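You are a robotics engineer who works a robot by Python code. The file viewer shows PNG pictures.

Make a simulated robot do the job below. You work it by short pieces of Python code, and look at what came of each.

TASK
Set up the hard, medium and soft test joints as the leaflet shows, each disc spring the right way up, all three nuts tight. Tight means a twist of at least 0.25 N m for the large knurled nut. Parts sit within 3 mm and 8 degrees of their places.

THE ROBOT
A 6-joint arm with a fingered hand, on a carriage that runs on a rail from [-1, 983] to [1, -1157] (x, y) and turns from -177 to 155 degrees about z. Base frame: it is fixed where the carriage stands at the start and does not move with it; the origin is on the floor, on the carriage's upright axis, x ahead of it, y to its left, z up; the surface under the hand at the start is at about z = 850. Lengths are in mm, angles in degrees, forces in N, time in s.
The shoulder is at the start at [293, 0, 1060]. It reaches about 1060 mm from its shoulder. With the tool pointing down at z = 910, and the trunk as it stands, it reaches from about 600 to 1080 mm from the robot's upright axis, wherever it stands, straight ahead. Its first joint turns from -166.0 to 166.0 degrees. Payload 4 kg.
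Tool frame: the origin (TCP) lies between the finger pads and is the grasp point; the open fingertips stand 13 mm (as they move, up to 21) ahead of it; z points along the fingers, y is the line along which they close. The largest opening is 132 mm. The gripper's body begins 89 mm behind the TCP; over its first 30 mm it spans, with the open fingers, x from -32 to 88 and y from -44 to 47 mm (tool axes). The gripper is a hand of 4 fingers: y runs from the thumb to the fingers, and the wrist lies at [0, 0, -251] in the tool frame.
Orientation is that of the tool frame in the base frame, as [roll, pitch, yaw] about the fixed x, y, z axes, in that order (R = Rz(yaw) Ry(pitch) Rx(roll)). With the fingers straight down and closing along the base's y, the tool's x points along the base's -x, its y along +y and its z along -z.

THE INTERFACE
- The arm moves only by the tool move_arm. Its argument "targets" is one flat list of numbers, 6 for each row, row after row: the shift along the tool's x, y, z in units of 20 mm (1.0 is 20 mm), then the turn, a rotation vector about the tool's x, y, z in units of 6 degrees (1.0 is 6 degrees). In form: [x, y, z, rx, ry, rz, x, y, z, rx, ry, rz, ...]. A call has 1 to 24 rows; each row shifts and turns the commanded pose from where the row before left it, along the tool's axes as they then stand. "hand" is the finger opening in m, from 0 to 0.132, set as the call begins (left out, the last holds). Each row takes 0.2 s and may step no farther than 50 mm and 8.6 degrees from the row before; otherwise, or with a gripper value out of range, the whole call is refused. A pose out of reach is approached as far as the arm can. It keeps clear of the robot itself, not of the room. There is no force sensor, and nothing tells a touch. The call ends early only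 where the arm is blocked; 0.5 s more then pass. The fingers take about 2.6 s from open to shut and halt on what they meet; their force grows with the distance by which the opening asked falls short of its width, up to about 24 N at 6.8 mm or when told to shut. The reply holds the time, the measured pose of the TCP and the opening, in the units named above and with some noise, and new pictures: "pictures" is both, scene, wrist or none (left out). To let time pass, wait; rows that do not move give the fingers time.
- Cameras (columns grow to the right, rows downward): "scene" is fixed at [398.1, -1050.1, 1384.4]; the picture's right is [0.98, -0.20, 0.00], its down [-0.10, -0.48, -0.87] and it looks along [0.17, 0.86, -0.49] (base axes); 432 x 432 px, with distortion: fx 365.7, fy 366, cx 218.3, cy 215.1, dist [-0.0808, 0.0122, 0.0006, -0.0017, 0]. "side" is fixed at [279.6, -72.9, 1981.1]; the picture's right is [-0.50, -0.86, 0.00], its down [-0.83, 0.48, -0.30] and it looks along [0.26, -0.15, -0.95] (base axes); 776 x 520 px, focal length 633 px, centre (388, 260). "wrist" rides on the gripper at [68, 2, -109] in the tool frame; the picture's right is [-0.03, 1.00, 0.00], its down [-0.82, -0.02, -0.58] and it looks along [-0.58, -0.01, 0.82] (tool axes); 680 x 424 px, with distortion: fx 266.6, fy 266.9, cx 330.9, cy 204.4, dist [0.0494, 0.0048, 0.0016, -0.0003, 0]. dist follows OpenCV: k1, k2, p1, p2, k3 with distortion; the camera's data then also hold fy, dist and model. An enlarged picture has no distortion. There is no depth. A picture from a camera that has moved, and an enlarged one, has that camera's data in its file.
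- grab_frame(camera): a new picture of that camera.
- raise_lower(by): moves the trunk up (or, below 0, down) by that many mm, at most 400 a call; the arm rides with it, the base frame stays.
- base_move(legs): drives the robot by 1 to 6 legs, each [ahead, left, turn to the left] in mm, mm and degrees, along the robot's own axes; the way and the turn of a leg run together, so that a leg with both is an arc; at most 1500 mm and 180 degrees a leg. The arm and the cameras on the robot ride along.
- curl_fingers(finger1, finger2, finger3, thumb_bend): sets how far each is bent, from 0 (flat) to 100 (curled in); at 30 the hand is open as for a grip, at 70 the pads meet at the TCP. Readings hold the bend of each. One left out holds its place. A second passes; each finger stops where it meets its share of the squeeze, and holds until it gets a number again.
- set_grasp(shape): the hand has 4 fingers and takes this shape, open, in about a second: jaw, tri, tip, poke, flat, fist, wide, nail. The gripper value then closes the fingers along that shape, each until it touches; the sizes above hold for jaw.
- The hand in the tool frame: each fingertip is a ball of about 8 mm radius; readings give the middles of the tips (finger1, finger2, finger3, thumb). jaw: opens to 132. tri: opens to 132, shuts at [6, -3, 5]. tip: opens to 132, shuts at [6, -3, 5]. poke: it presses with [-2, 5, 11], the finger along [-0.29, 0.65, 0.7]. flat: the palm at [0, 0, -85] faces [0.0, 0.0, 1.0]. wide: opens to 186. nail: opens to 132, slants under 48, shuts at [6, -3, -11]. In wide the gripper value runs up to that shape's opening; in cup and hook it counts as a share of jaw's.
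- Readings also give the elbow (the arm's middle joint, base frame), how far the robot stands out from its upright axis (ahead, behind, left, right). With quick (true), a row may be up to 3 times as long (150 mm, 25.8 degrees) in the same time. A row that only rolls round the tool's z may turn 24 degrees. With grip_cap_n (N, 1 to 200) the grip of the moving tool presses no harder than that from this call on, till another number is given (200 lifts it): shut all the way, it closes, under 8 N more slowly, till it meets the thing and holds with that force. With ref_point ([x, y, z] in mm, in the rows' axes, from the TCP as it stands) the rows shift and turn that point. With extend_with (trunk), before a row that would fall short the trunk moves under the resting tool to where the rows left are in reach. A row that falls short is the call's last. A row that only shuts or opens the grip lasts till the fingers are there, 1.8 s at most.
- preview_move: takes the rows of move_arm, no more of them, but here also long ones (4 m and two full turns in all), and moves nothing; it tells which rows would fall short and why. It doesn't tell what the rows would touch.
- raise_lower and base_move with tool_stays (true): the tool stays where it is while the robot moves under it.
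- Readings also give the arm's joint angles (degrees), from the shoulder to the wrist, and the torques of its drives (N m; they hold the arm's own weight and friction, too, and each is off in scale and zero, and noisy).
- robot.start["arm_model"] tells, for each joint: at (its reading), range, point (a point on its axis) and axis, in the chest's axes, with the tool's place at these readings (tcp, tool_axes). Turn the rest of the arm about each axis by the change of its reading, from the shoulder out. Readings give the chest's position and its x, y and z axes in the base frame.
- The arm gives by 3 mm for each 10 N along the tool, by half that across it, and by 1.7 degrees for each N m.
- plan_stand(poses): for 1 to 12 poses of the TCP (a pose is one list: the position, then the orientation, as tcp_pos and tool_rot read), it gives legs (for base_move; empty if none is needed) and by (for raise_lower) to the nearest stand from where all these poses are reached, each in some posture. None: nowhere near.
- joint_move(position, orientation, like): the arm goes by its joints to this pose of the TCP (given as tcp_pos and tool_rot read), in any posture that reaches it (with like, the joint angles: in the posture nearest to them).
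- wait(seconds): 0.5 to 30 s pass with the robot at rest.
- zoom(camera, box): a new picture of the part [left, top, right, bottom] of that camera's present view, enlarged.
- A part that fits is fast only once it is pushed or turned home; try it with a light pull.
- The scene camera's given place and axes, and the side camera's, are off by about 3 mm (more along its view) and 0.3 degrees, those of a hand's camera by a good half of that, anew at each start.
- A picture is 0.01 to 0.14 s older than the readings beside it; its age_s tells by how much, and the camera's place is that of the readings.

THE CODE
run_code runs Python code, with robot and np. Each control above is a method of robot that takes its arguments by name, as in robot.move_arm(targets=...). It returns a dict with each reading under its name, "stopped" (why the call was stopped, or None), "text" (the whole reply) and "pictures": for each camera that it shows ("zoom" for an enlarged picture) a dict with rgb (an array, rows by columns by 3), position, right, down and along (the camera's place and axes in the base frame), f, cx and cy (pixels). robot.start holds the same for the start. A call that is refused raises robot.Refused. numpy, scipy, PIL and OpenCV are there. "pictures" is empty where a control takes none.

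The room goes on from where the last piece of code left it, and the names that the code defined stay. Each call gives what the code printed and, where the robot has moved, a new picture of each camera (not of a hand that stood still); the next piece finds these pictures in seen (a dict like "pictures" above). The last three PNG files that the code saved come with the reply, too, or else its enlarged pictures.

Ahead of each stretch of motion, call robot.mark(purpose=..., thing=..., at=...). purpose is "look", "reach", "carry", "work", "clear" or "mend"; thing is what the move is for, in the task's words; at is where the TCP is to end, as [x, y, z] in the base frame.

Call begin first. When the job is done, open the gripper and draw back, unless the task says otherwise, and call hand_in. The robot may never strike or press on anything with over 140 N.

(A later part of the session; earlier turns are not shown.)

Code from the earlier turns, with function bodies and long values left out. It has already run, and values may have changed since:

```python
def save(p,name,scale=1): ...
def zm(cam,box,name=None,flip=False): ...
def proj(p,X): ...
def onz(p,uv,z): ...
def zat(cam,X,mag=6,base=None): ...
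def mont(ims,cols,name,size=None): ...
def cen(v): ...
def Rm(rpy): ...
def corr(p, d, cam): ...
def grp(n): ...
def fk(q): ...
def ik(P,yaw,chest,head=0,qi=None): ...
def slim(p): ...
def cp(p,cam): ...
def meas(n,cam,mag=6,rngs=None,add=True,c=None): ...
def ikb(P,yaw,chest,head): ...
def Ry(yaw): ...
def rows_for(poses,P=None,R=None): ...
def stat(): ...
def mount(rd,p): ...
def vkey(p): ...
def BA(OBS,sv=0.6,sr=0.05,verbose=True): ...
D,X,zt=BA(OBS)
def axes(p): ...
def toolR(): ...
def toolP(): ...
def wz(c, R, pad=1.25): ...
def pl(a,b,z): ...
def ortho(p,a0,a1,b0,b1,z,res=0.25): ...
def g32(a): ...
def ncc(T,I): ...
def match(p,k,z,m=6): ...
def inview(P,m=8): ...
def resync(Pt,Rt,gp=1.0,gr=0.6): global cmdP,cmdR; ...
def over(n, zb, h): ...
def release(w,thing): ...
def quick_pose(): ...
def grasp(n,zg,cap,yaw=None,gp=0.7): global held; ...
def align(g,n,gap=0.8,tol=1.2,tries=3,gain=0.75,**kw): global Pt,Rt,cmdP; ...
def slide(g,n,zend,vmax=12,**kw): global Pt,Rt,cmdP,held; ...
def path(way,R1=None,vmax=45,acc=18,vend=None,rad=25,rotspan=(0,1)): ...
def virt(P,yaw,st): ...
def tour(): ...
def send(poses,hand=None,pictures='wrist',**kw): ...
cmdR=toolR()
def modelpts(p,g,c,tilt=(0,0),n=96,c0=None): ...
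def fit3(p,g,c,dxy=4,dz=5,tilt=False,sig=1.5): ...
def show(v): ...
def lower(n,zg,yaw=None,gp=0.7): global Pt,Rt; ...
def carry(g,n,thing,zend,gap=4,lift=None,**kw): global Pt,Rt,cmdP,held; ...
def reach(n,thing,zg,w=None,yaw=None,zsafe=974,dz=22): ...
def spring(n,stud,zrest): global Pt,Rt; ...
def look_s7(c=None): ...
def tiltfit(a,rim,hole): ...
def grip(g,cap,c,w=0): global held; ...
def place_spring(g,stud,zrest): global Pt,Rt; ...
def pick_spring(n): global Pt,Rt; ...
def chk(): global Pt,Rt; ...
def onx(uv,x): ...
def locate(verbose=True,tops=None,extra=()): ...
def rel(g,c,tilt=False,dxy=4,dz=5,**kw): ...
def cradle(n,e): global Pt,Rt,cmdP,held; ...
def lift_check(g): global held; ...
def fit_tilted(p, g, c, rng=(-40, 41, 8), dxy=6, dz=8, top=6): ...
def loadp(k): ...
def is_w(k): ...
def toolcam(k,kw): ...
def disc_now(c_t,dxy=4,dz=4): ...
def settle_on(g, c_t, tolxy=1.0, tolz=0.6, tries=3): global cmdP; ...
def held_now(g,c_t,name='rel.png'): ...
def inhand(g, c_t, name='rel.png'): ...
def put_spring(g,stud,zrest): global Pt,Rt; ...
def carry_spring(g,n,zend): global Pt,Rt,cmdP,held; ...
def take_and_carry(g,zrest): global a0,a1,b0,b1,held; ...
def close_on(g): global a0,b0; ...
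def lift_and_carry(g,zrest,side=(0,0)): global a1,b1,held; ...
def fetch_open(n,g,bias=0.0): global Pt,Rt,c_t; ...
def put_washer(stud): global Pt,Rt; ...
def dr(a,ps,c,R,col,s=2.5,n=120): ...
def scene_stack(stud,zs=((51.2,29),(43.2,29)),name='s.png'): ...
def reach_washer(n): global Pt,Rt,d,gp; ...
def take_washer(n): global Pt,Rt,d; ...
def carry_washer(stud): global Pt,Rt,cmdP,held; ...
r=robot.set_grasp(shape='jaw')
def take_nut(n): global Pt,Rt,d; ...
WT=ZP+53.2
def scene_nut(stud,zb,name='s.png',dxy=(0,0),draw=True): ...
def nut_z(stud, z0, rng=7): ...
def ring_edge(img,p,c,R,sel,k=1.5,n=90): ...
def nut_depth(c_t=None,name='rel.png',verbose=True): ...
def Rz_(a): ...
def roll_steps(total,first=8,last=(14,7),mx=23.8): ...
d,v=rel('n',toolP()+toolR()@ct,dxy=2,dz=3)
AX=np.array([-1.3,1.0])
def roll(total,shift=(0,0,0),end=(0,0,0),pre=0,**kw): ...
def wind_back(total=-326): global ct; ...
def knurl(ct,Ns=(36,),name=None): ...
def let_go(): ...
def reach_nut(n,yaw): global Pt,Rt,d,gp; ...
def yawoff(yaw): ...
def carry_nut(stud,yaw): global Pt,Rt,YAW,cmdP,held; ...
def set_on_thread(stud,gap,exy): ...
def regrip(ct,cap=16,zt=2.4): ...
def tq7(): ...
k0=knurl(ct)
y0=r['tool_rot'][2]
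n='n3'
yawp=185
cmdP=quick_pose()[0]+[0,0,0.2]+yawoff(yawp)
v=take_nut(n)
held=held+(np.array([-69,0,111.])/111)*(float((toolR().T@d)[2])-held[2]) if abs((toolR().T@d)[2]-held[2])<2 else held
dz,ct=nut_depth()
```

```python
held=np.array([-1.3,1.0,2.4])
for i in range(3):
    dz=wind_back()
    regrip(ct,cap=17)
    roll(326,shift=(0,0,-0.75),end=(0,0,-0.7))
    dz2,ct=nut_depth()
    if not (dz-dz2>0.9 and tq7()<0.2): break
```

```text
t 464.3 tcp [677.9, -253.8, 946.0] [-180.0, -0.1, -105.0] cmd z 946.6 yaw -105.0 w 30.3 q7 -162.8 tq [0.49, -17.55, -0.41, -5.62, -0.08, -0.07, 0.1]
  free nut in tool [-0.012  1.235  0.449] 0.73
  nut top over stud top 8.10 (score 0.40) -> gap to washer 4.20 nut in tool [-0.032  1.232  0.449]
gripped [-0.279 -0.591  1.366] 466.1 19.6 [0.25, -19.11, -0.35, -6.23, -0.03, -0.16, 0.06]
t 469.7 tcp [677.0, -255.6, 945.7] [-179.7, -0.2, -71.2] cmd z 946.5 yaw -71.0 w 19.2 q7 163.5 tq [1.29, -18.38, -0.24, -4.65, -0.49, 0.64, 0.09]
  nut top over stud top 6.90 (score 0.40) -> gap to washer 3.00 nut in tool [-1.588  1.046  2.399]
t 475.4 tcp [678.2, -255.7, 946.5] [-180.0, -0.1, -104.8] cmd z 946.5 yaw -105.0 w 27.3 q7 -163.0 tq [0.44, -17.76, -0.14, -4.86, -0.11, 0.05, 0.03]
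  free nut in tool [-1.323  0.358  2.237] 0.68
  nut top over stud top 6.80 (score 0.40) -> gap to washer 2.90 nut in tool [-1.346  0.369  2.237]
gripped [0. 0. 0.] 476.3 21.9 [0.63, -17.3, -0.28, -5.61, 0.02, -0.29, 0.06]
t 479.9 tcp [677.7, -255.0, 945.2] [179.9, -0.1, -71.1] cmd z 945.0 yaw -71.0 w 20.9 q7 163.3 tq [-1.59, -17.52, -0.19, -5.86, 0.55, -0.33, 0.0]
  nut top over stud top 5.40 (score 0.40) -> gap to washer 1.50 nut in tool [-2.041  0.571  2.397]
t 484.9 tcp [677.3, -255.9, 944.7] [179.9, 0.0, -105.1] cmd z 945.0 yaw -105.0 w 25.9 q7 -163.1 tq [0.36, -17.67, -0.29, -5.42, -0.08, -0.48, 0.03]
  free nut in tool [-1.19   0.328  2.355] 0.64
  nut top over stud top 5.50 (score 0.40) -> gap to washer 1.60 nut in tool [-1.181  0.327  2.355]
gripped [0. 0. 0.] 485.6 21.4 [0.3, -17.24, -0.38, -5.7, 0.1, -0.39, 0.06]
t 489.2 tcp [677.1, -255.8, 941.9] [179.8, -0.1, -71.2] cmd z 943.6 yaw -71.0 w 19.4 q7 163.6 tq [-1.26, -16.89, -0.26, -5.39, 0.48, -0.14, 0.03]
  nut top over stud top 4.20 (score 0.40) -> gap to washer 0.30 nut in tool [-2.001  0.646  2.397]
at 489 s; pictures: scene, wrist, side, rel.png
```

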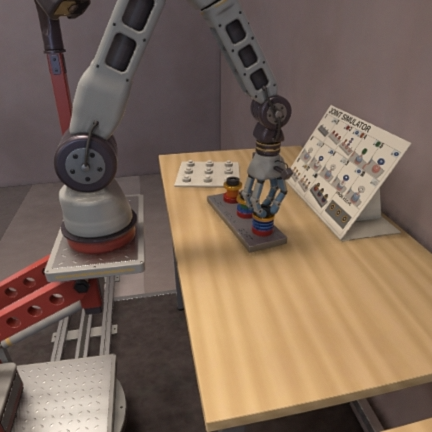

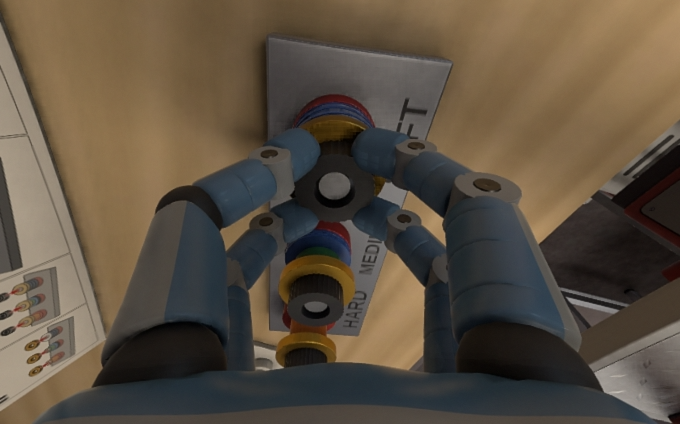

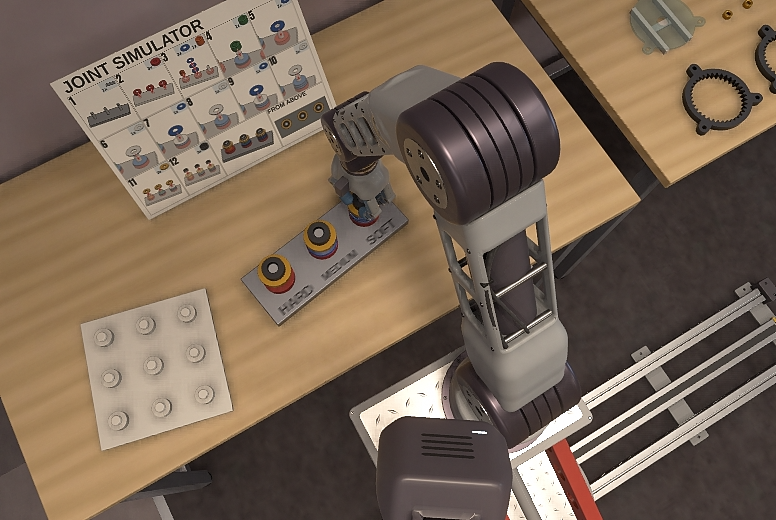

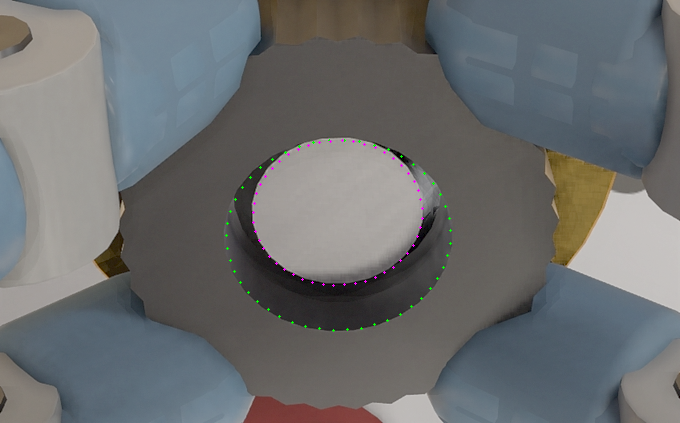

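```python
def wind_back(total=-326):
    global ct
    send([(cmdP.copy(),cmdR)],hand=32,pictures='none'); assert r['gripper_width']>24
    roll(total)
    d,v=rel('n',toolP()+toolR()@np.r_[AX,2.4],dxy=3,dz=3); ct=toolR().T@d; print('  free nut in tool',ct,round(v['score'],2))
    dz,_=nut_depth(ct); return dz
dz=wind_back()
regrip(ct,cap=19)
tot=0
for a in (130,66,66,64):
    roll(a,shift=(0,0,-a/360*1.4)); tot+=a; dz,ct=nut_depth()
    if tq7()>0.3: break
print(tot,tq7(),knurl(ct))
```

```text
t 494.2 tcp [677.4, -255.1, 944.4] [-179.9, -0.1, -104.6] cmd z 943.6 yaw -105.0 w 31.2 q7 -163.0 tq [0.04, -17.29, -0.28, -5.35, 0.04, -0.18, 0.06]
  free nut in tool [-0.88   0.887  1.812] 0.73
  nut top over stud top 4.10 (score 0.40) -> gap to washer 0.20 nut in tool [-0.876  0.895  1.812]
gripped [0. 0. 0.] 495.3 19.6 [0.53, -17.71, -0.4, -5.45, -0.13, -0.02, -0.01]
t 497.3 tcp [678.4, -254.7, 942.0] [180.0, 0.4, 124.9] cmd z 943.1 yaw 125.0 w 17.8 q7 -32.0 tq [-0.26, -17.68, -0.4, -3.3, 0.47, 1.0, -0.01]
  nut top over stud top 3.70 (score 0.40) -> gap to washer -0.20 nut in tool [-1.811  1.055  2.403]
t 498.7 tcp [677.9, -254.7, 941.8] [180.0, 0.3, 59.3] cmd z 942.8 yaw 59.0 w 17.6 q7 33.7 tq [-1.97, -18.66, -0.23, -4.4, 0.85, 0.24, 0.18]
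  nut top over stud top 3.10 (score 0.40) -> gap to washer -0.80 nut in tool [-1.733  1.307  2.404]
t 500.2 tcp [676.2, -255.1, 941.9] [179.7, 0.1, -5.3] cmd z 942.6 yaw -7.0 w 17.4 q7 97.9 tq [0.88, -17.62, -0.46, -5.37, 1.17, -0.18, 1.07]
  nut top over stud top 3.00 (score 0.40) -> gap to washer -0.90 nut in tool [-1.748  1.291  2.403]
262 1.03 {36: (0.29, 0.65)}
at 500 s; pictures: scene, wrist, side, rel.png
```

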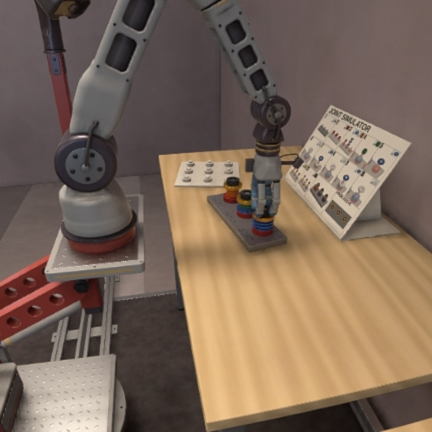

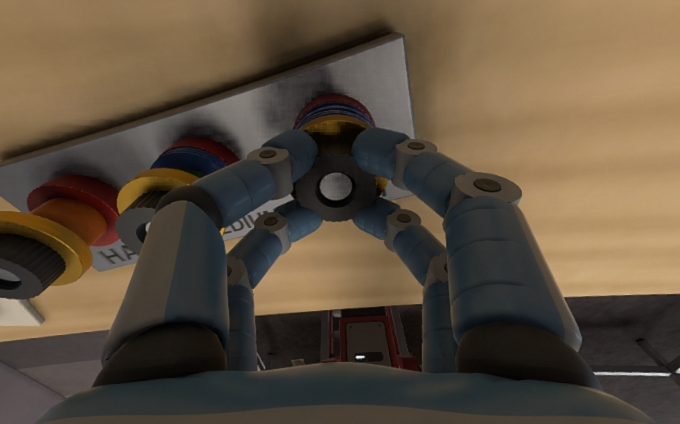

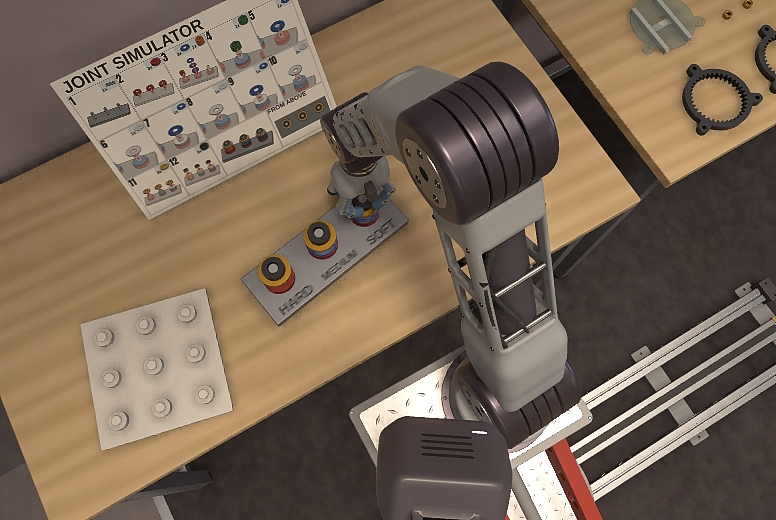

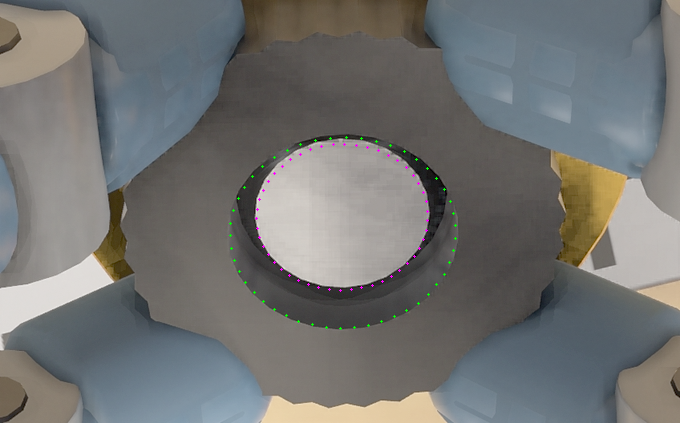

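```python
end=np.array([620,-400,1050.])
robot.mark(purpose='clear',thing='knurled nut',at=list(end))
send([(cmdP.copy(),cmdR)],hand=38); print('open',r['time'],r['gripper_width'],r['joint torques'],r['tool_rot']); assert r['gripper_width']>27
dz,ct=nut_depth(); print(knurl(ct))
send(path([np.r_[cmdP[:2],1030],end],cmdR,acc=14,rad=[45]),hand=80); stat()
```

```text
open 501.8 39.6 [0.58, -17.73, -0.17, -5.05, 0.03, -0.2, -0.01] [179.8, 0.1, -7.0]
  nut top over stud top 3.30 (score 0.40) -> gap to washer -0.60 nut in tool [-1.902  1.299  2.403]
{36: (0.81, 0.74)}
t 504.2 cmd [ 620. -400. 1050.] tcp [616.0, -398.0, 1050.2] [179.8, 0.1, -6.9] w 78.2 q [19.1, 5.1, 0.0, 129.7, -0.3, 45.3, 77.1] tq [0.33, -12.8, -0.23, -6.33, -0.02, -0.27, 0.03] chest [267.1, -270.2, 1118.7]
   tips [[18.4, 47.4, 5.7], [-18.6, 46.8, 4.7], [-17.9, -47.9, 4.7], [19.5, -48.8, 4.8]]
at 504 s; pictures: scene, wrist, side, rel.png
```

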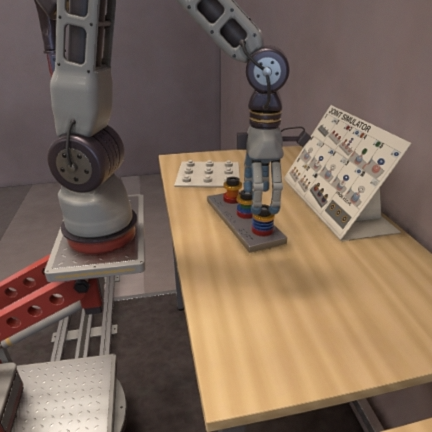

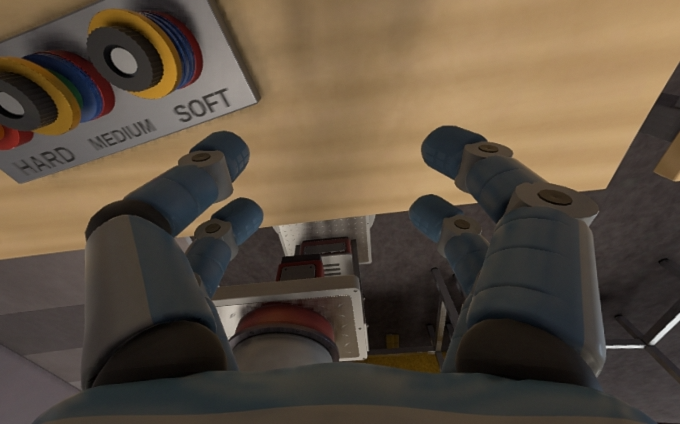

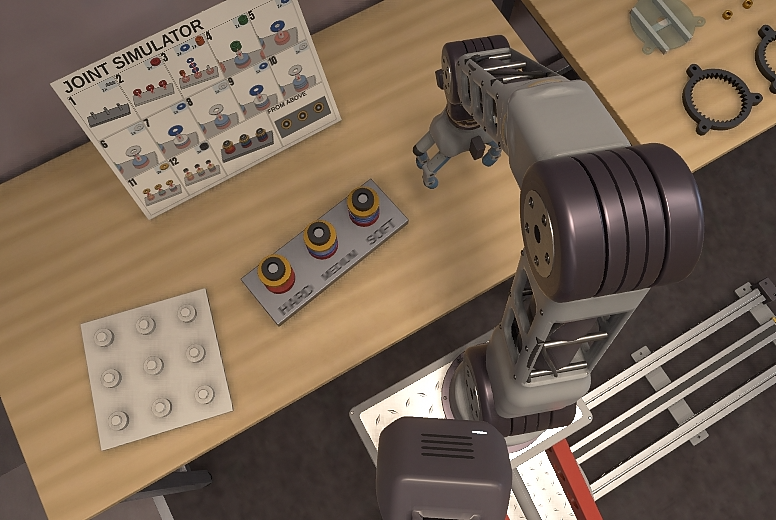

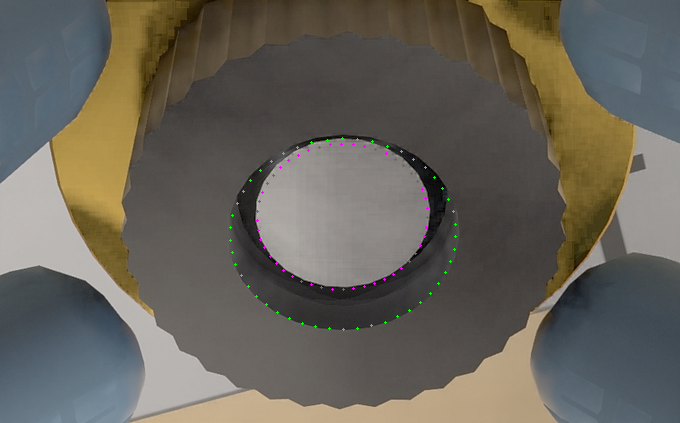

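```python
a=zm('scene',[208,172,292,256]); save(a,'s.png',2.2)
b=zm('side',[235,170,420,330]); c=zm('wrist',[0,0,270,190]); mont([b,c],2,'z.png')
l=zm('side',[40,0,360,225]); save(l,'l.png',1.8)
for k in ('hard','med','soft'):
    ps=cp(zat('side',X[k],6),'side'); c0=np.r_[X[k][:2],WT+16]; v=fit3(ps,'n',c0,4,0); c1=onz(ps,proj(ps,cen(v))[0],c0[2])
    c0y=np.r_[X[k][:2],WT]; vy=fit3(ps,'y',c0y,3,0); c2=onz(ps,proj(ps,cen(vy))[0],WT)
    print(k,'nut off',(c1-c0)[:2],round(v['score'],2),'washer off',(c2-c0y)[:2],round(vy['score'],2))
```

```text
hard nut off [ 0.211 -0.017] 0.86 washer off [ 0.182 -0.087] 0.74
med nut off [ 0.102 -0.067] 0.85 washer off [-0.325 -0.39 ] 0.75
soft nut off [-0.147  0.044] 0.86 washer off [ 0.113 -0.156] 0.75
at 504 s; pictures: s.png, z.png, l.png
```

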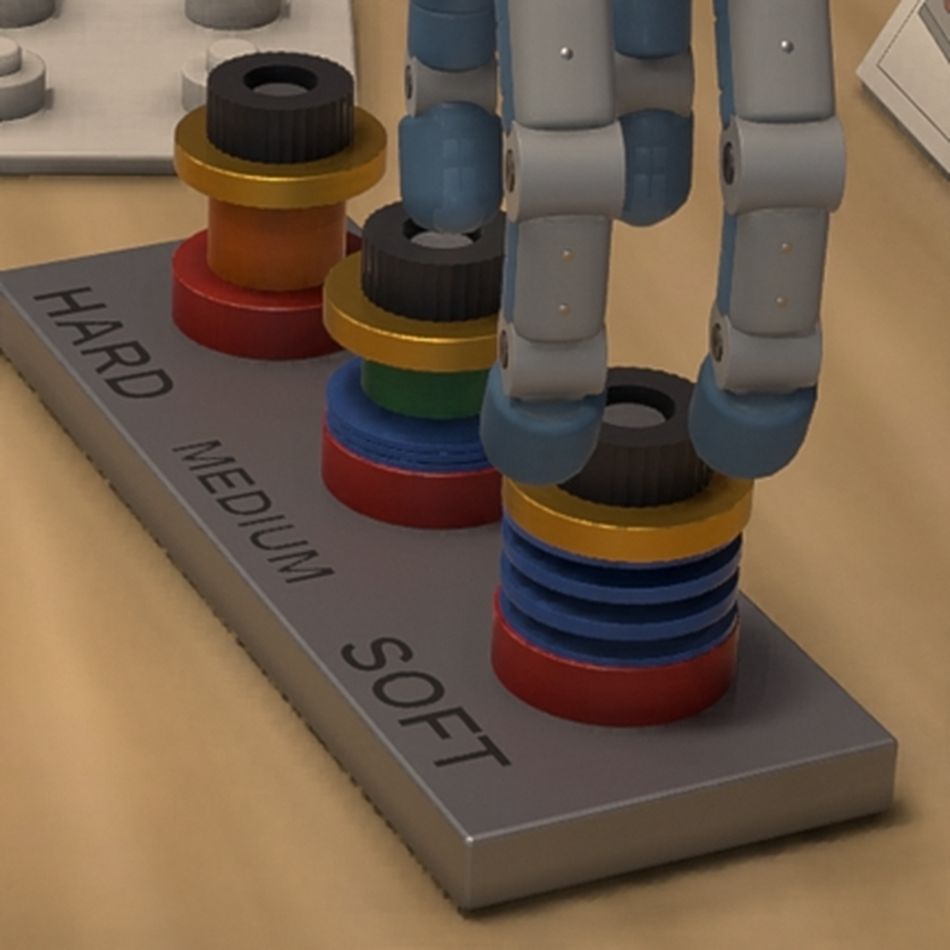

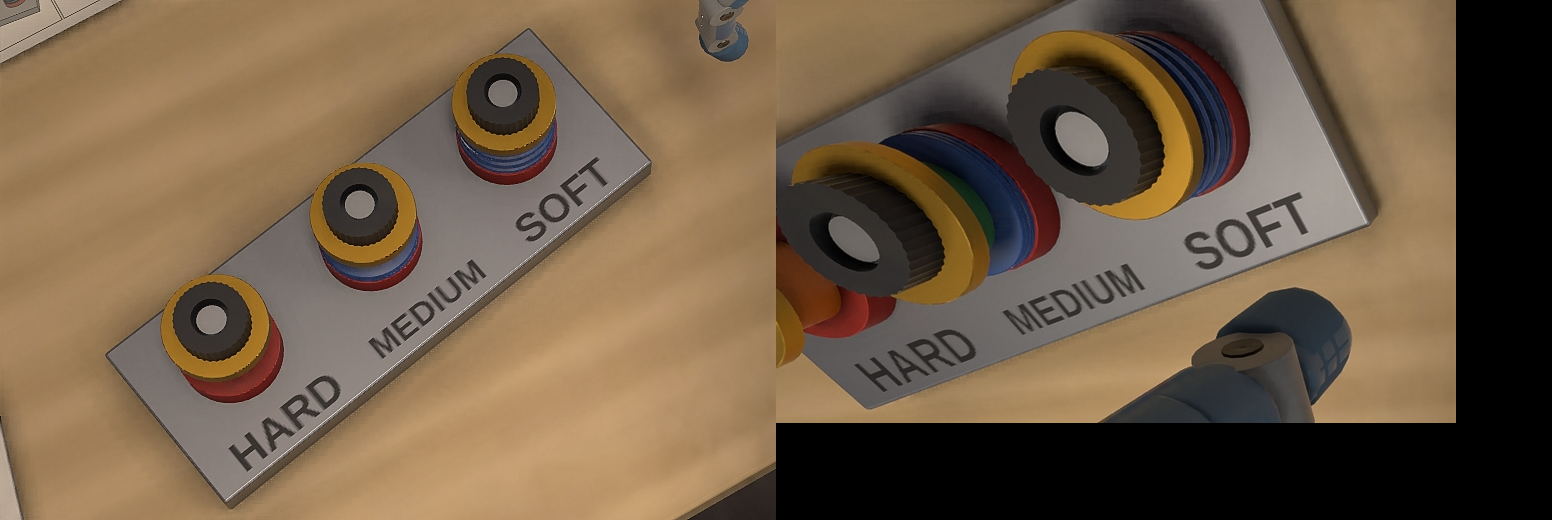

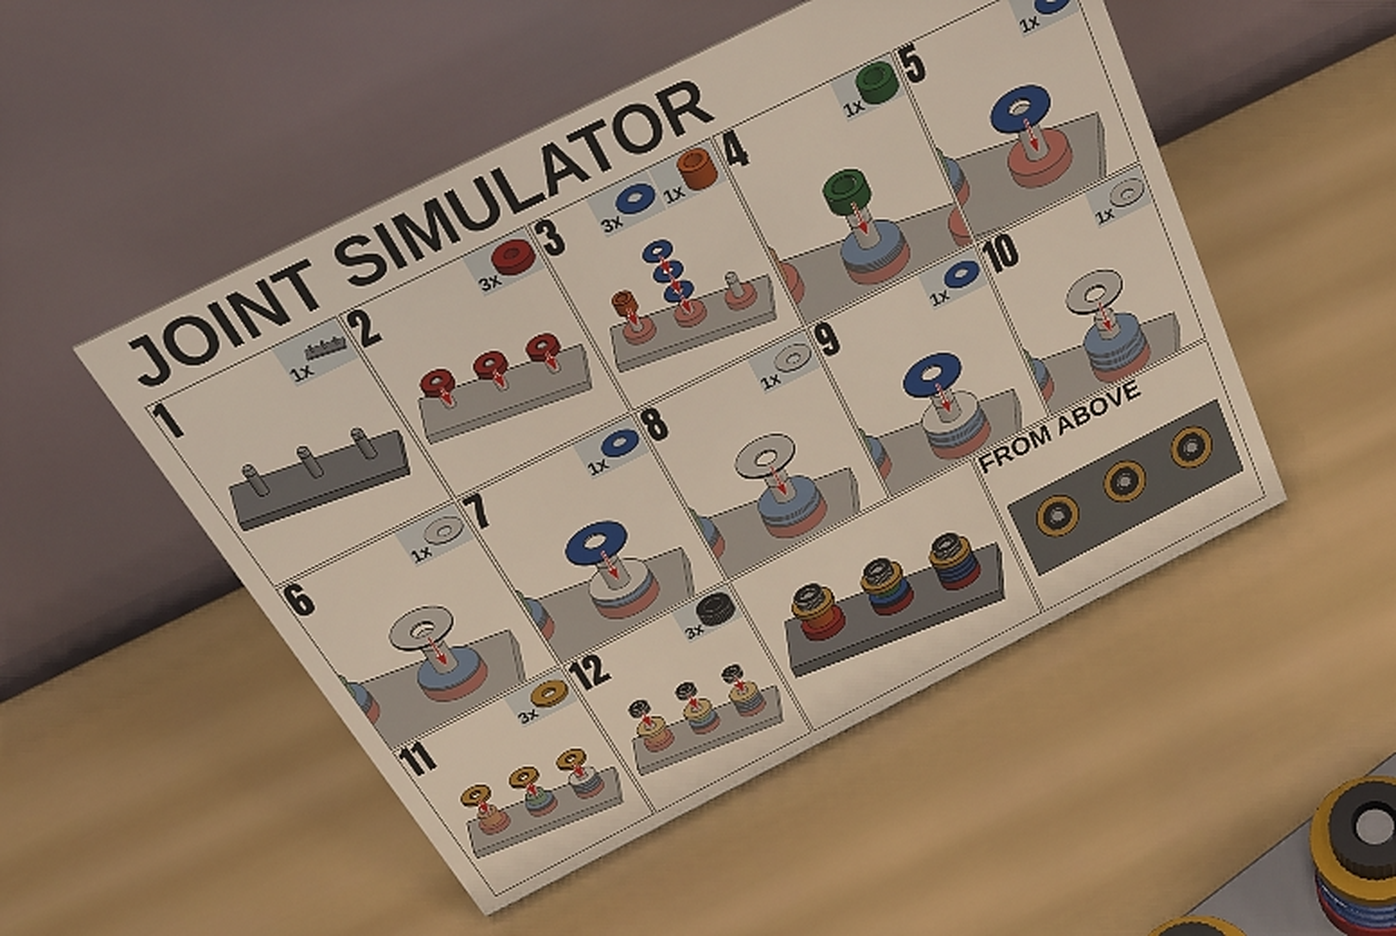

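Request:
hand_in()

```text
Handed in.
```

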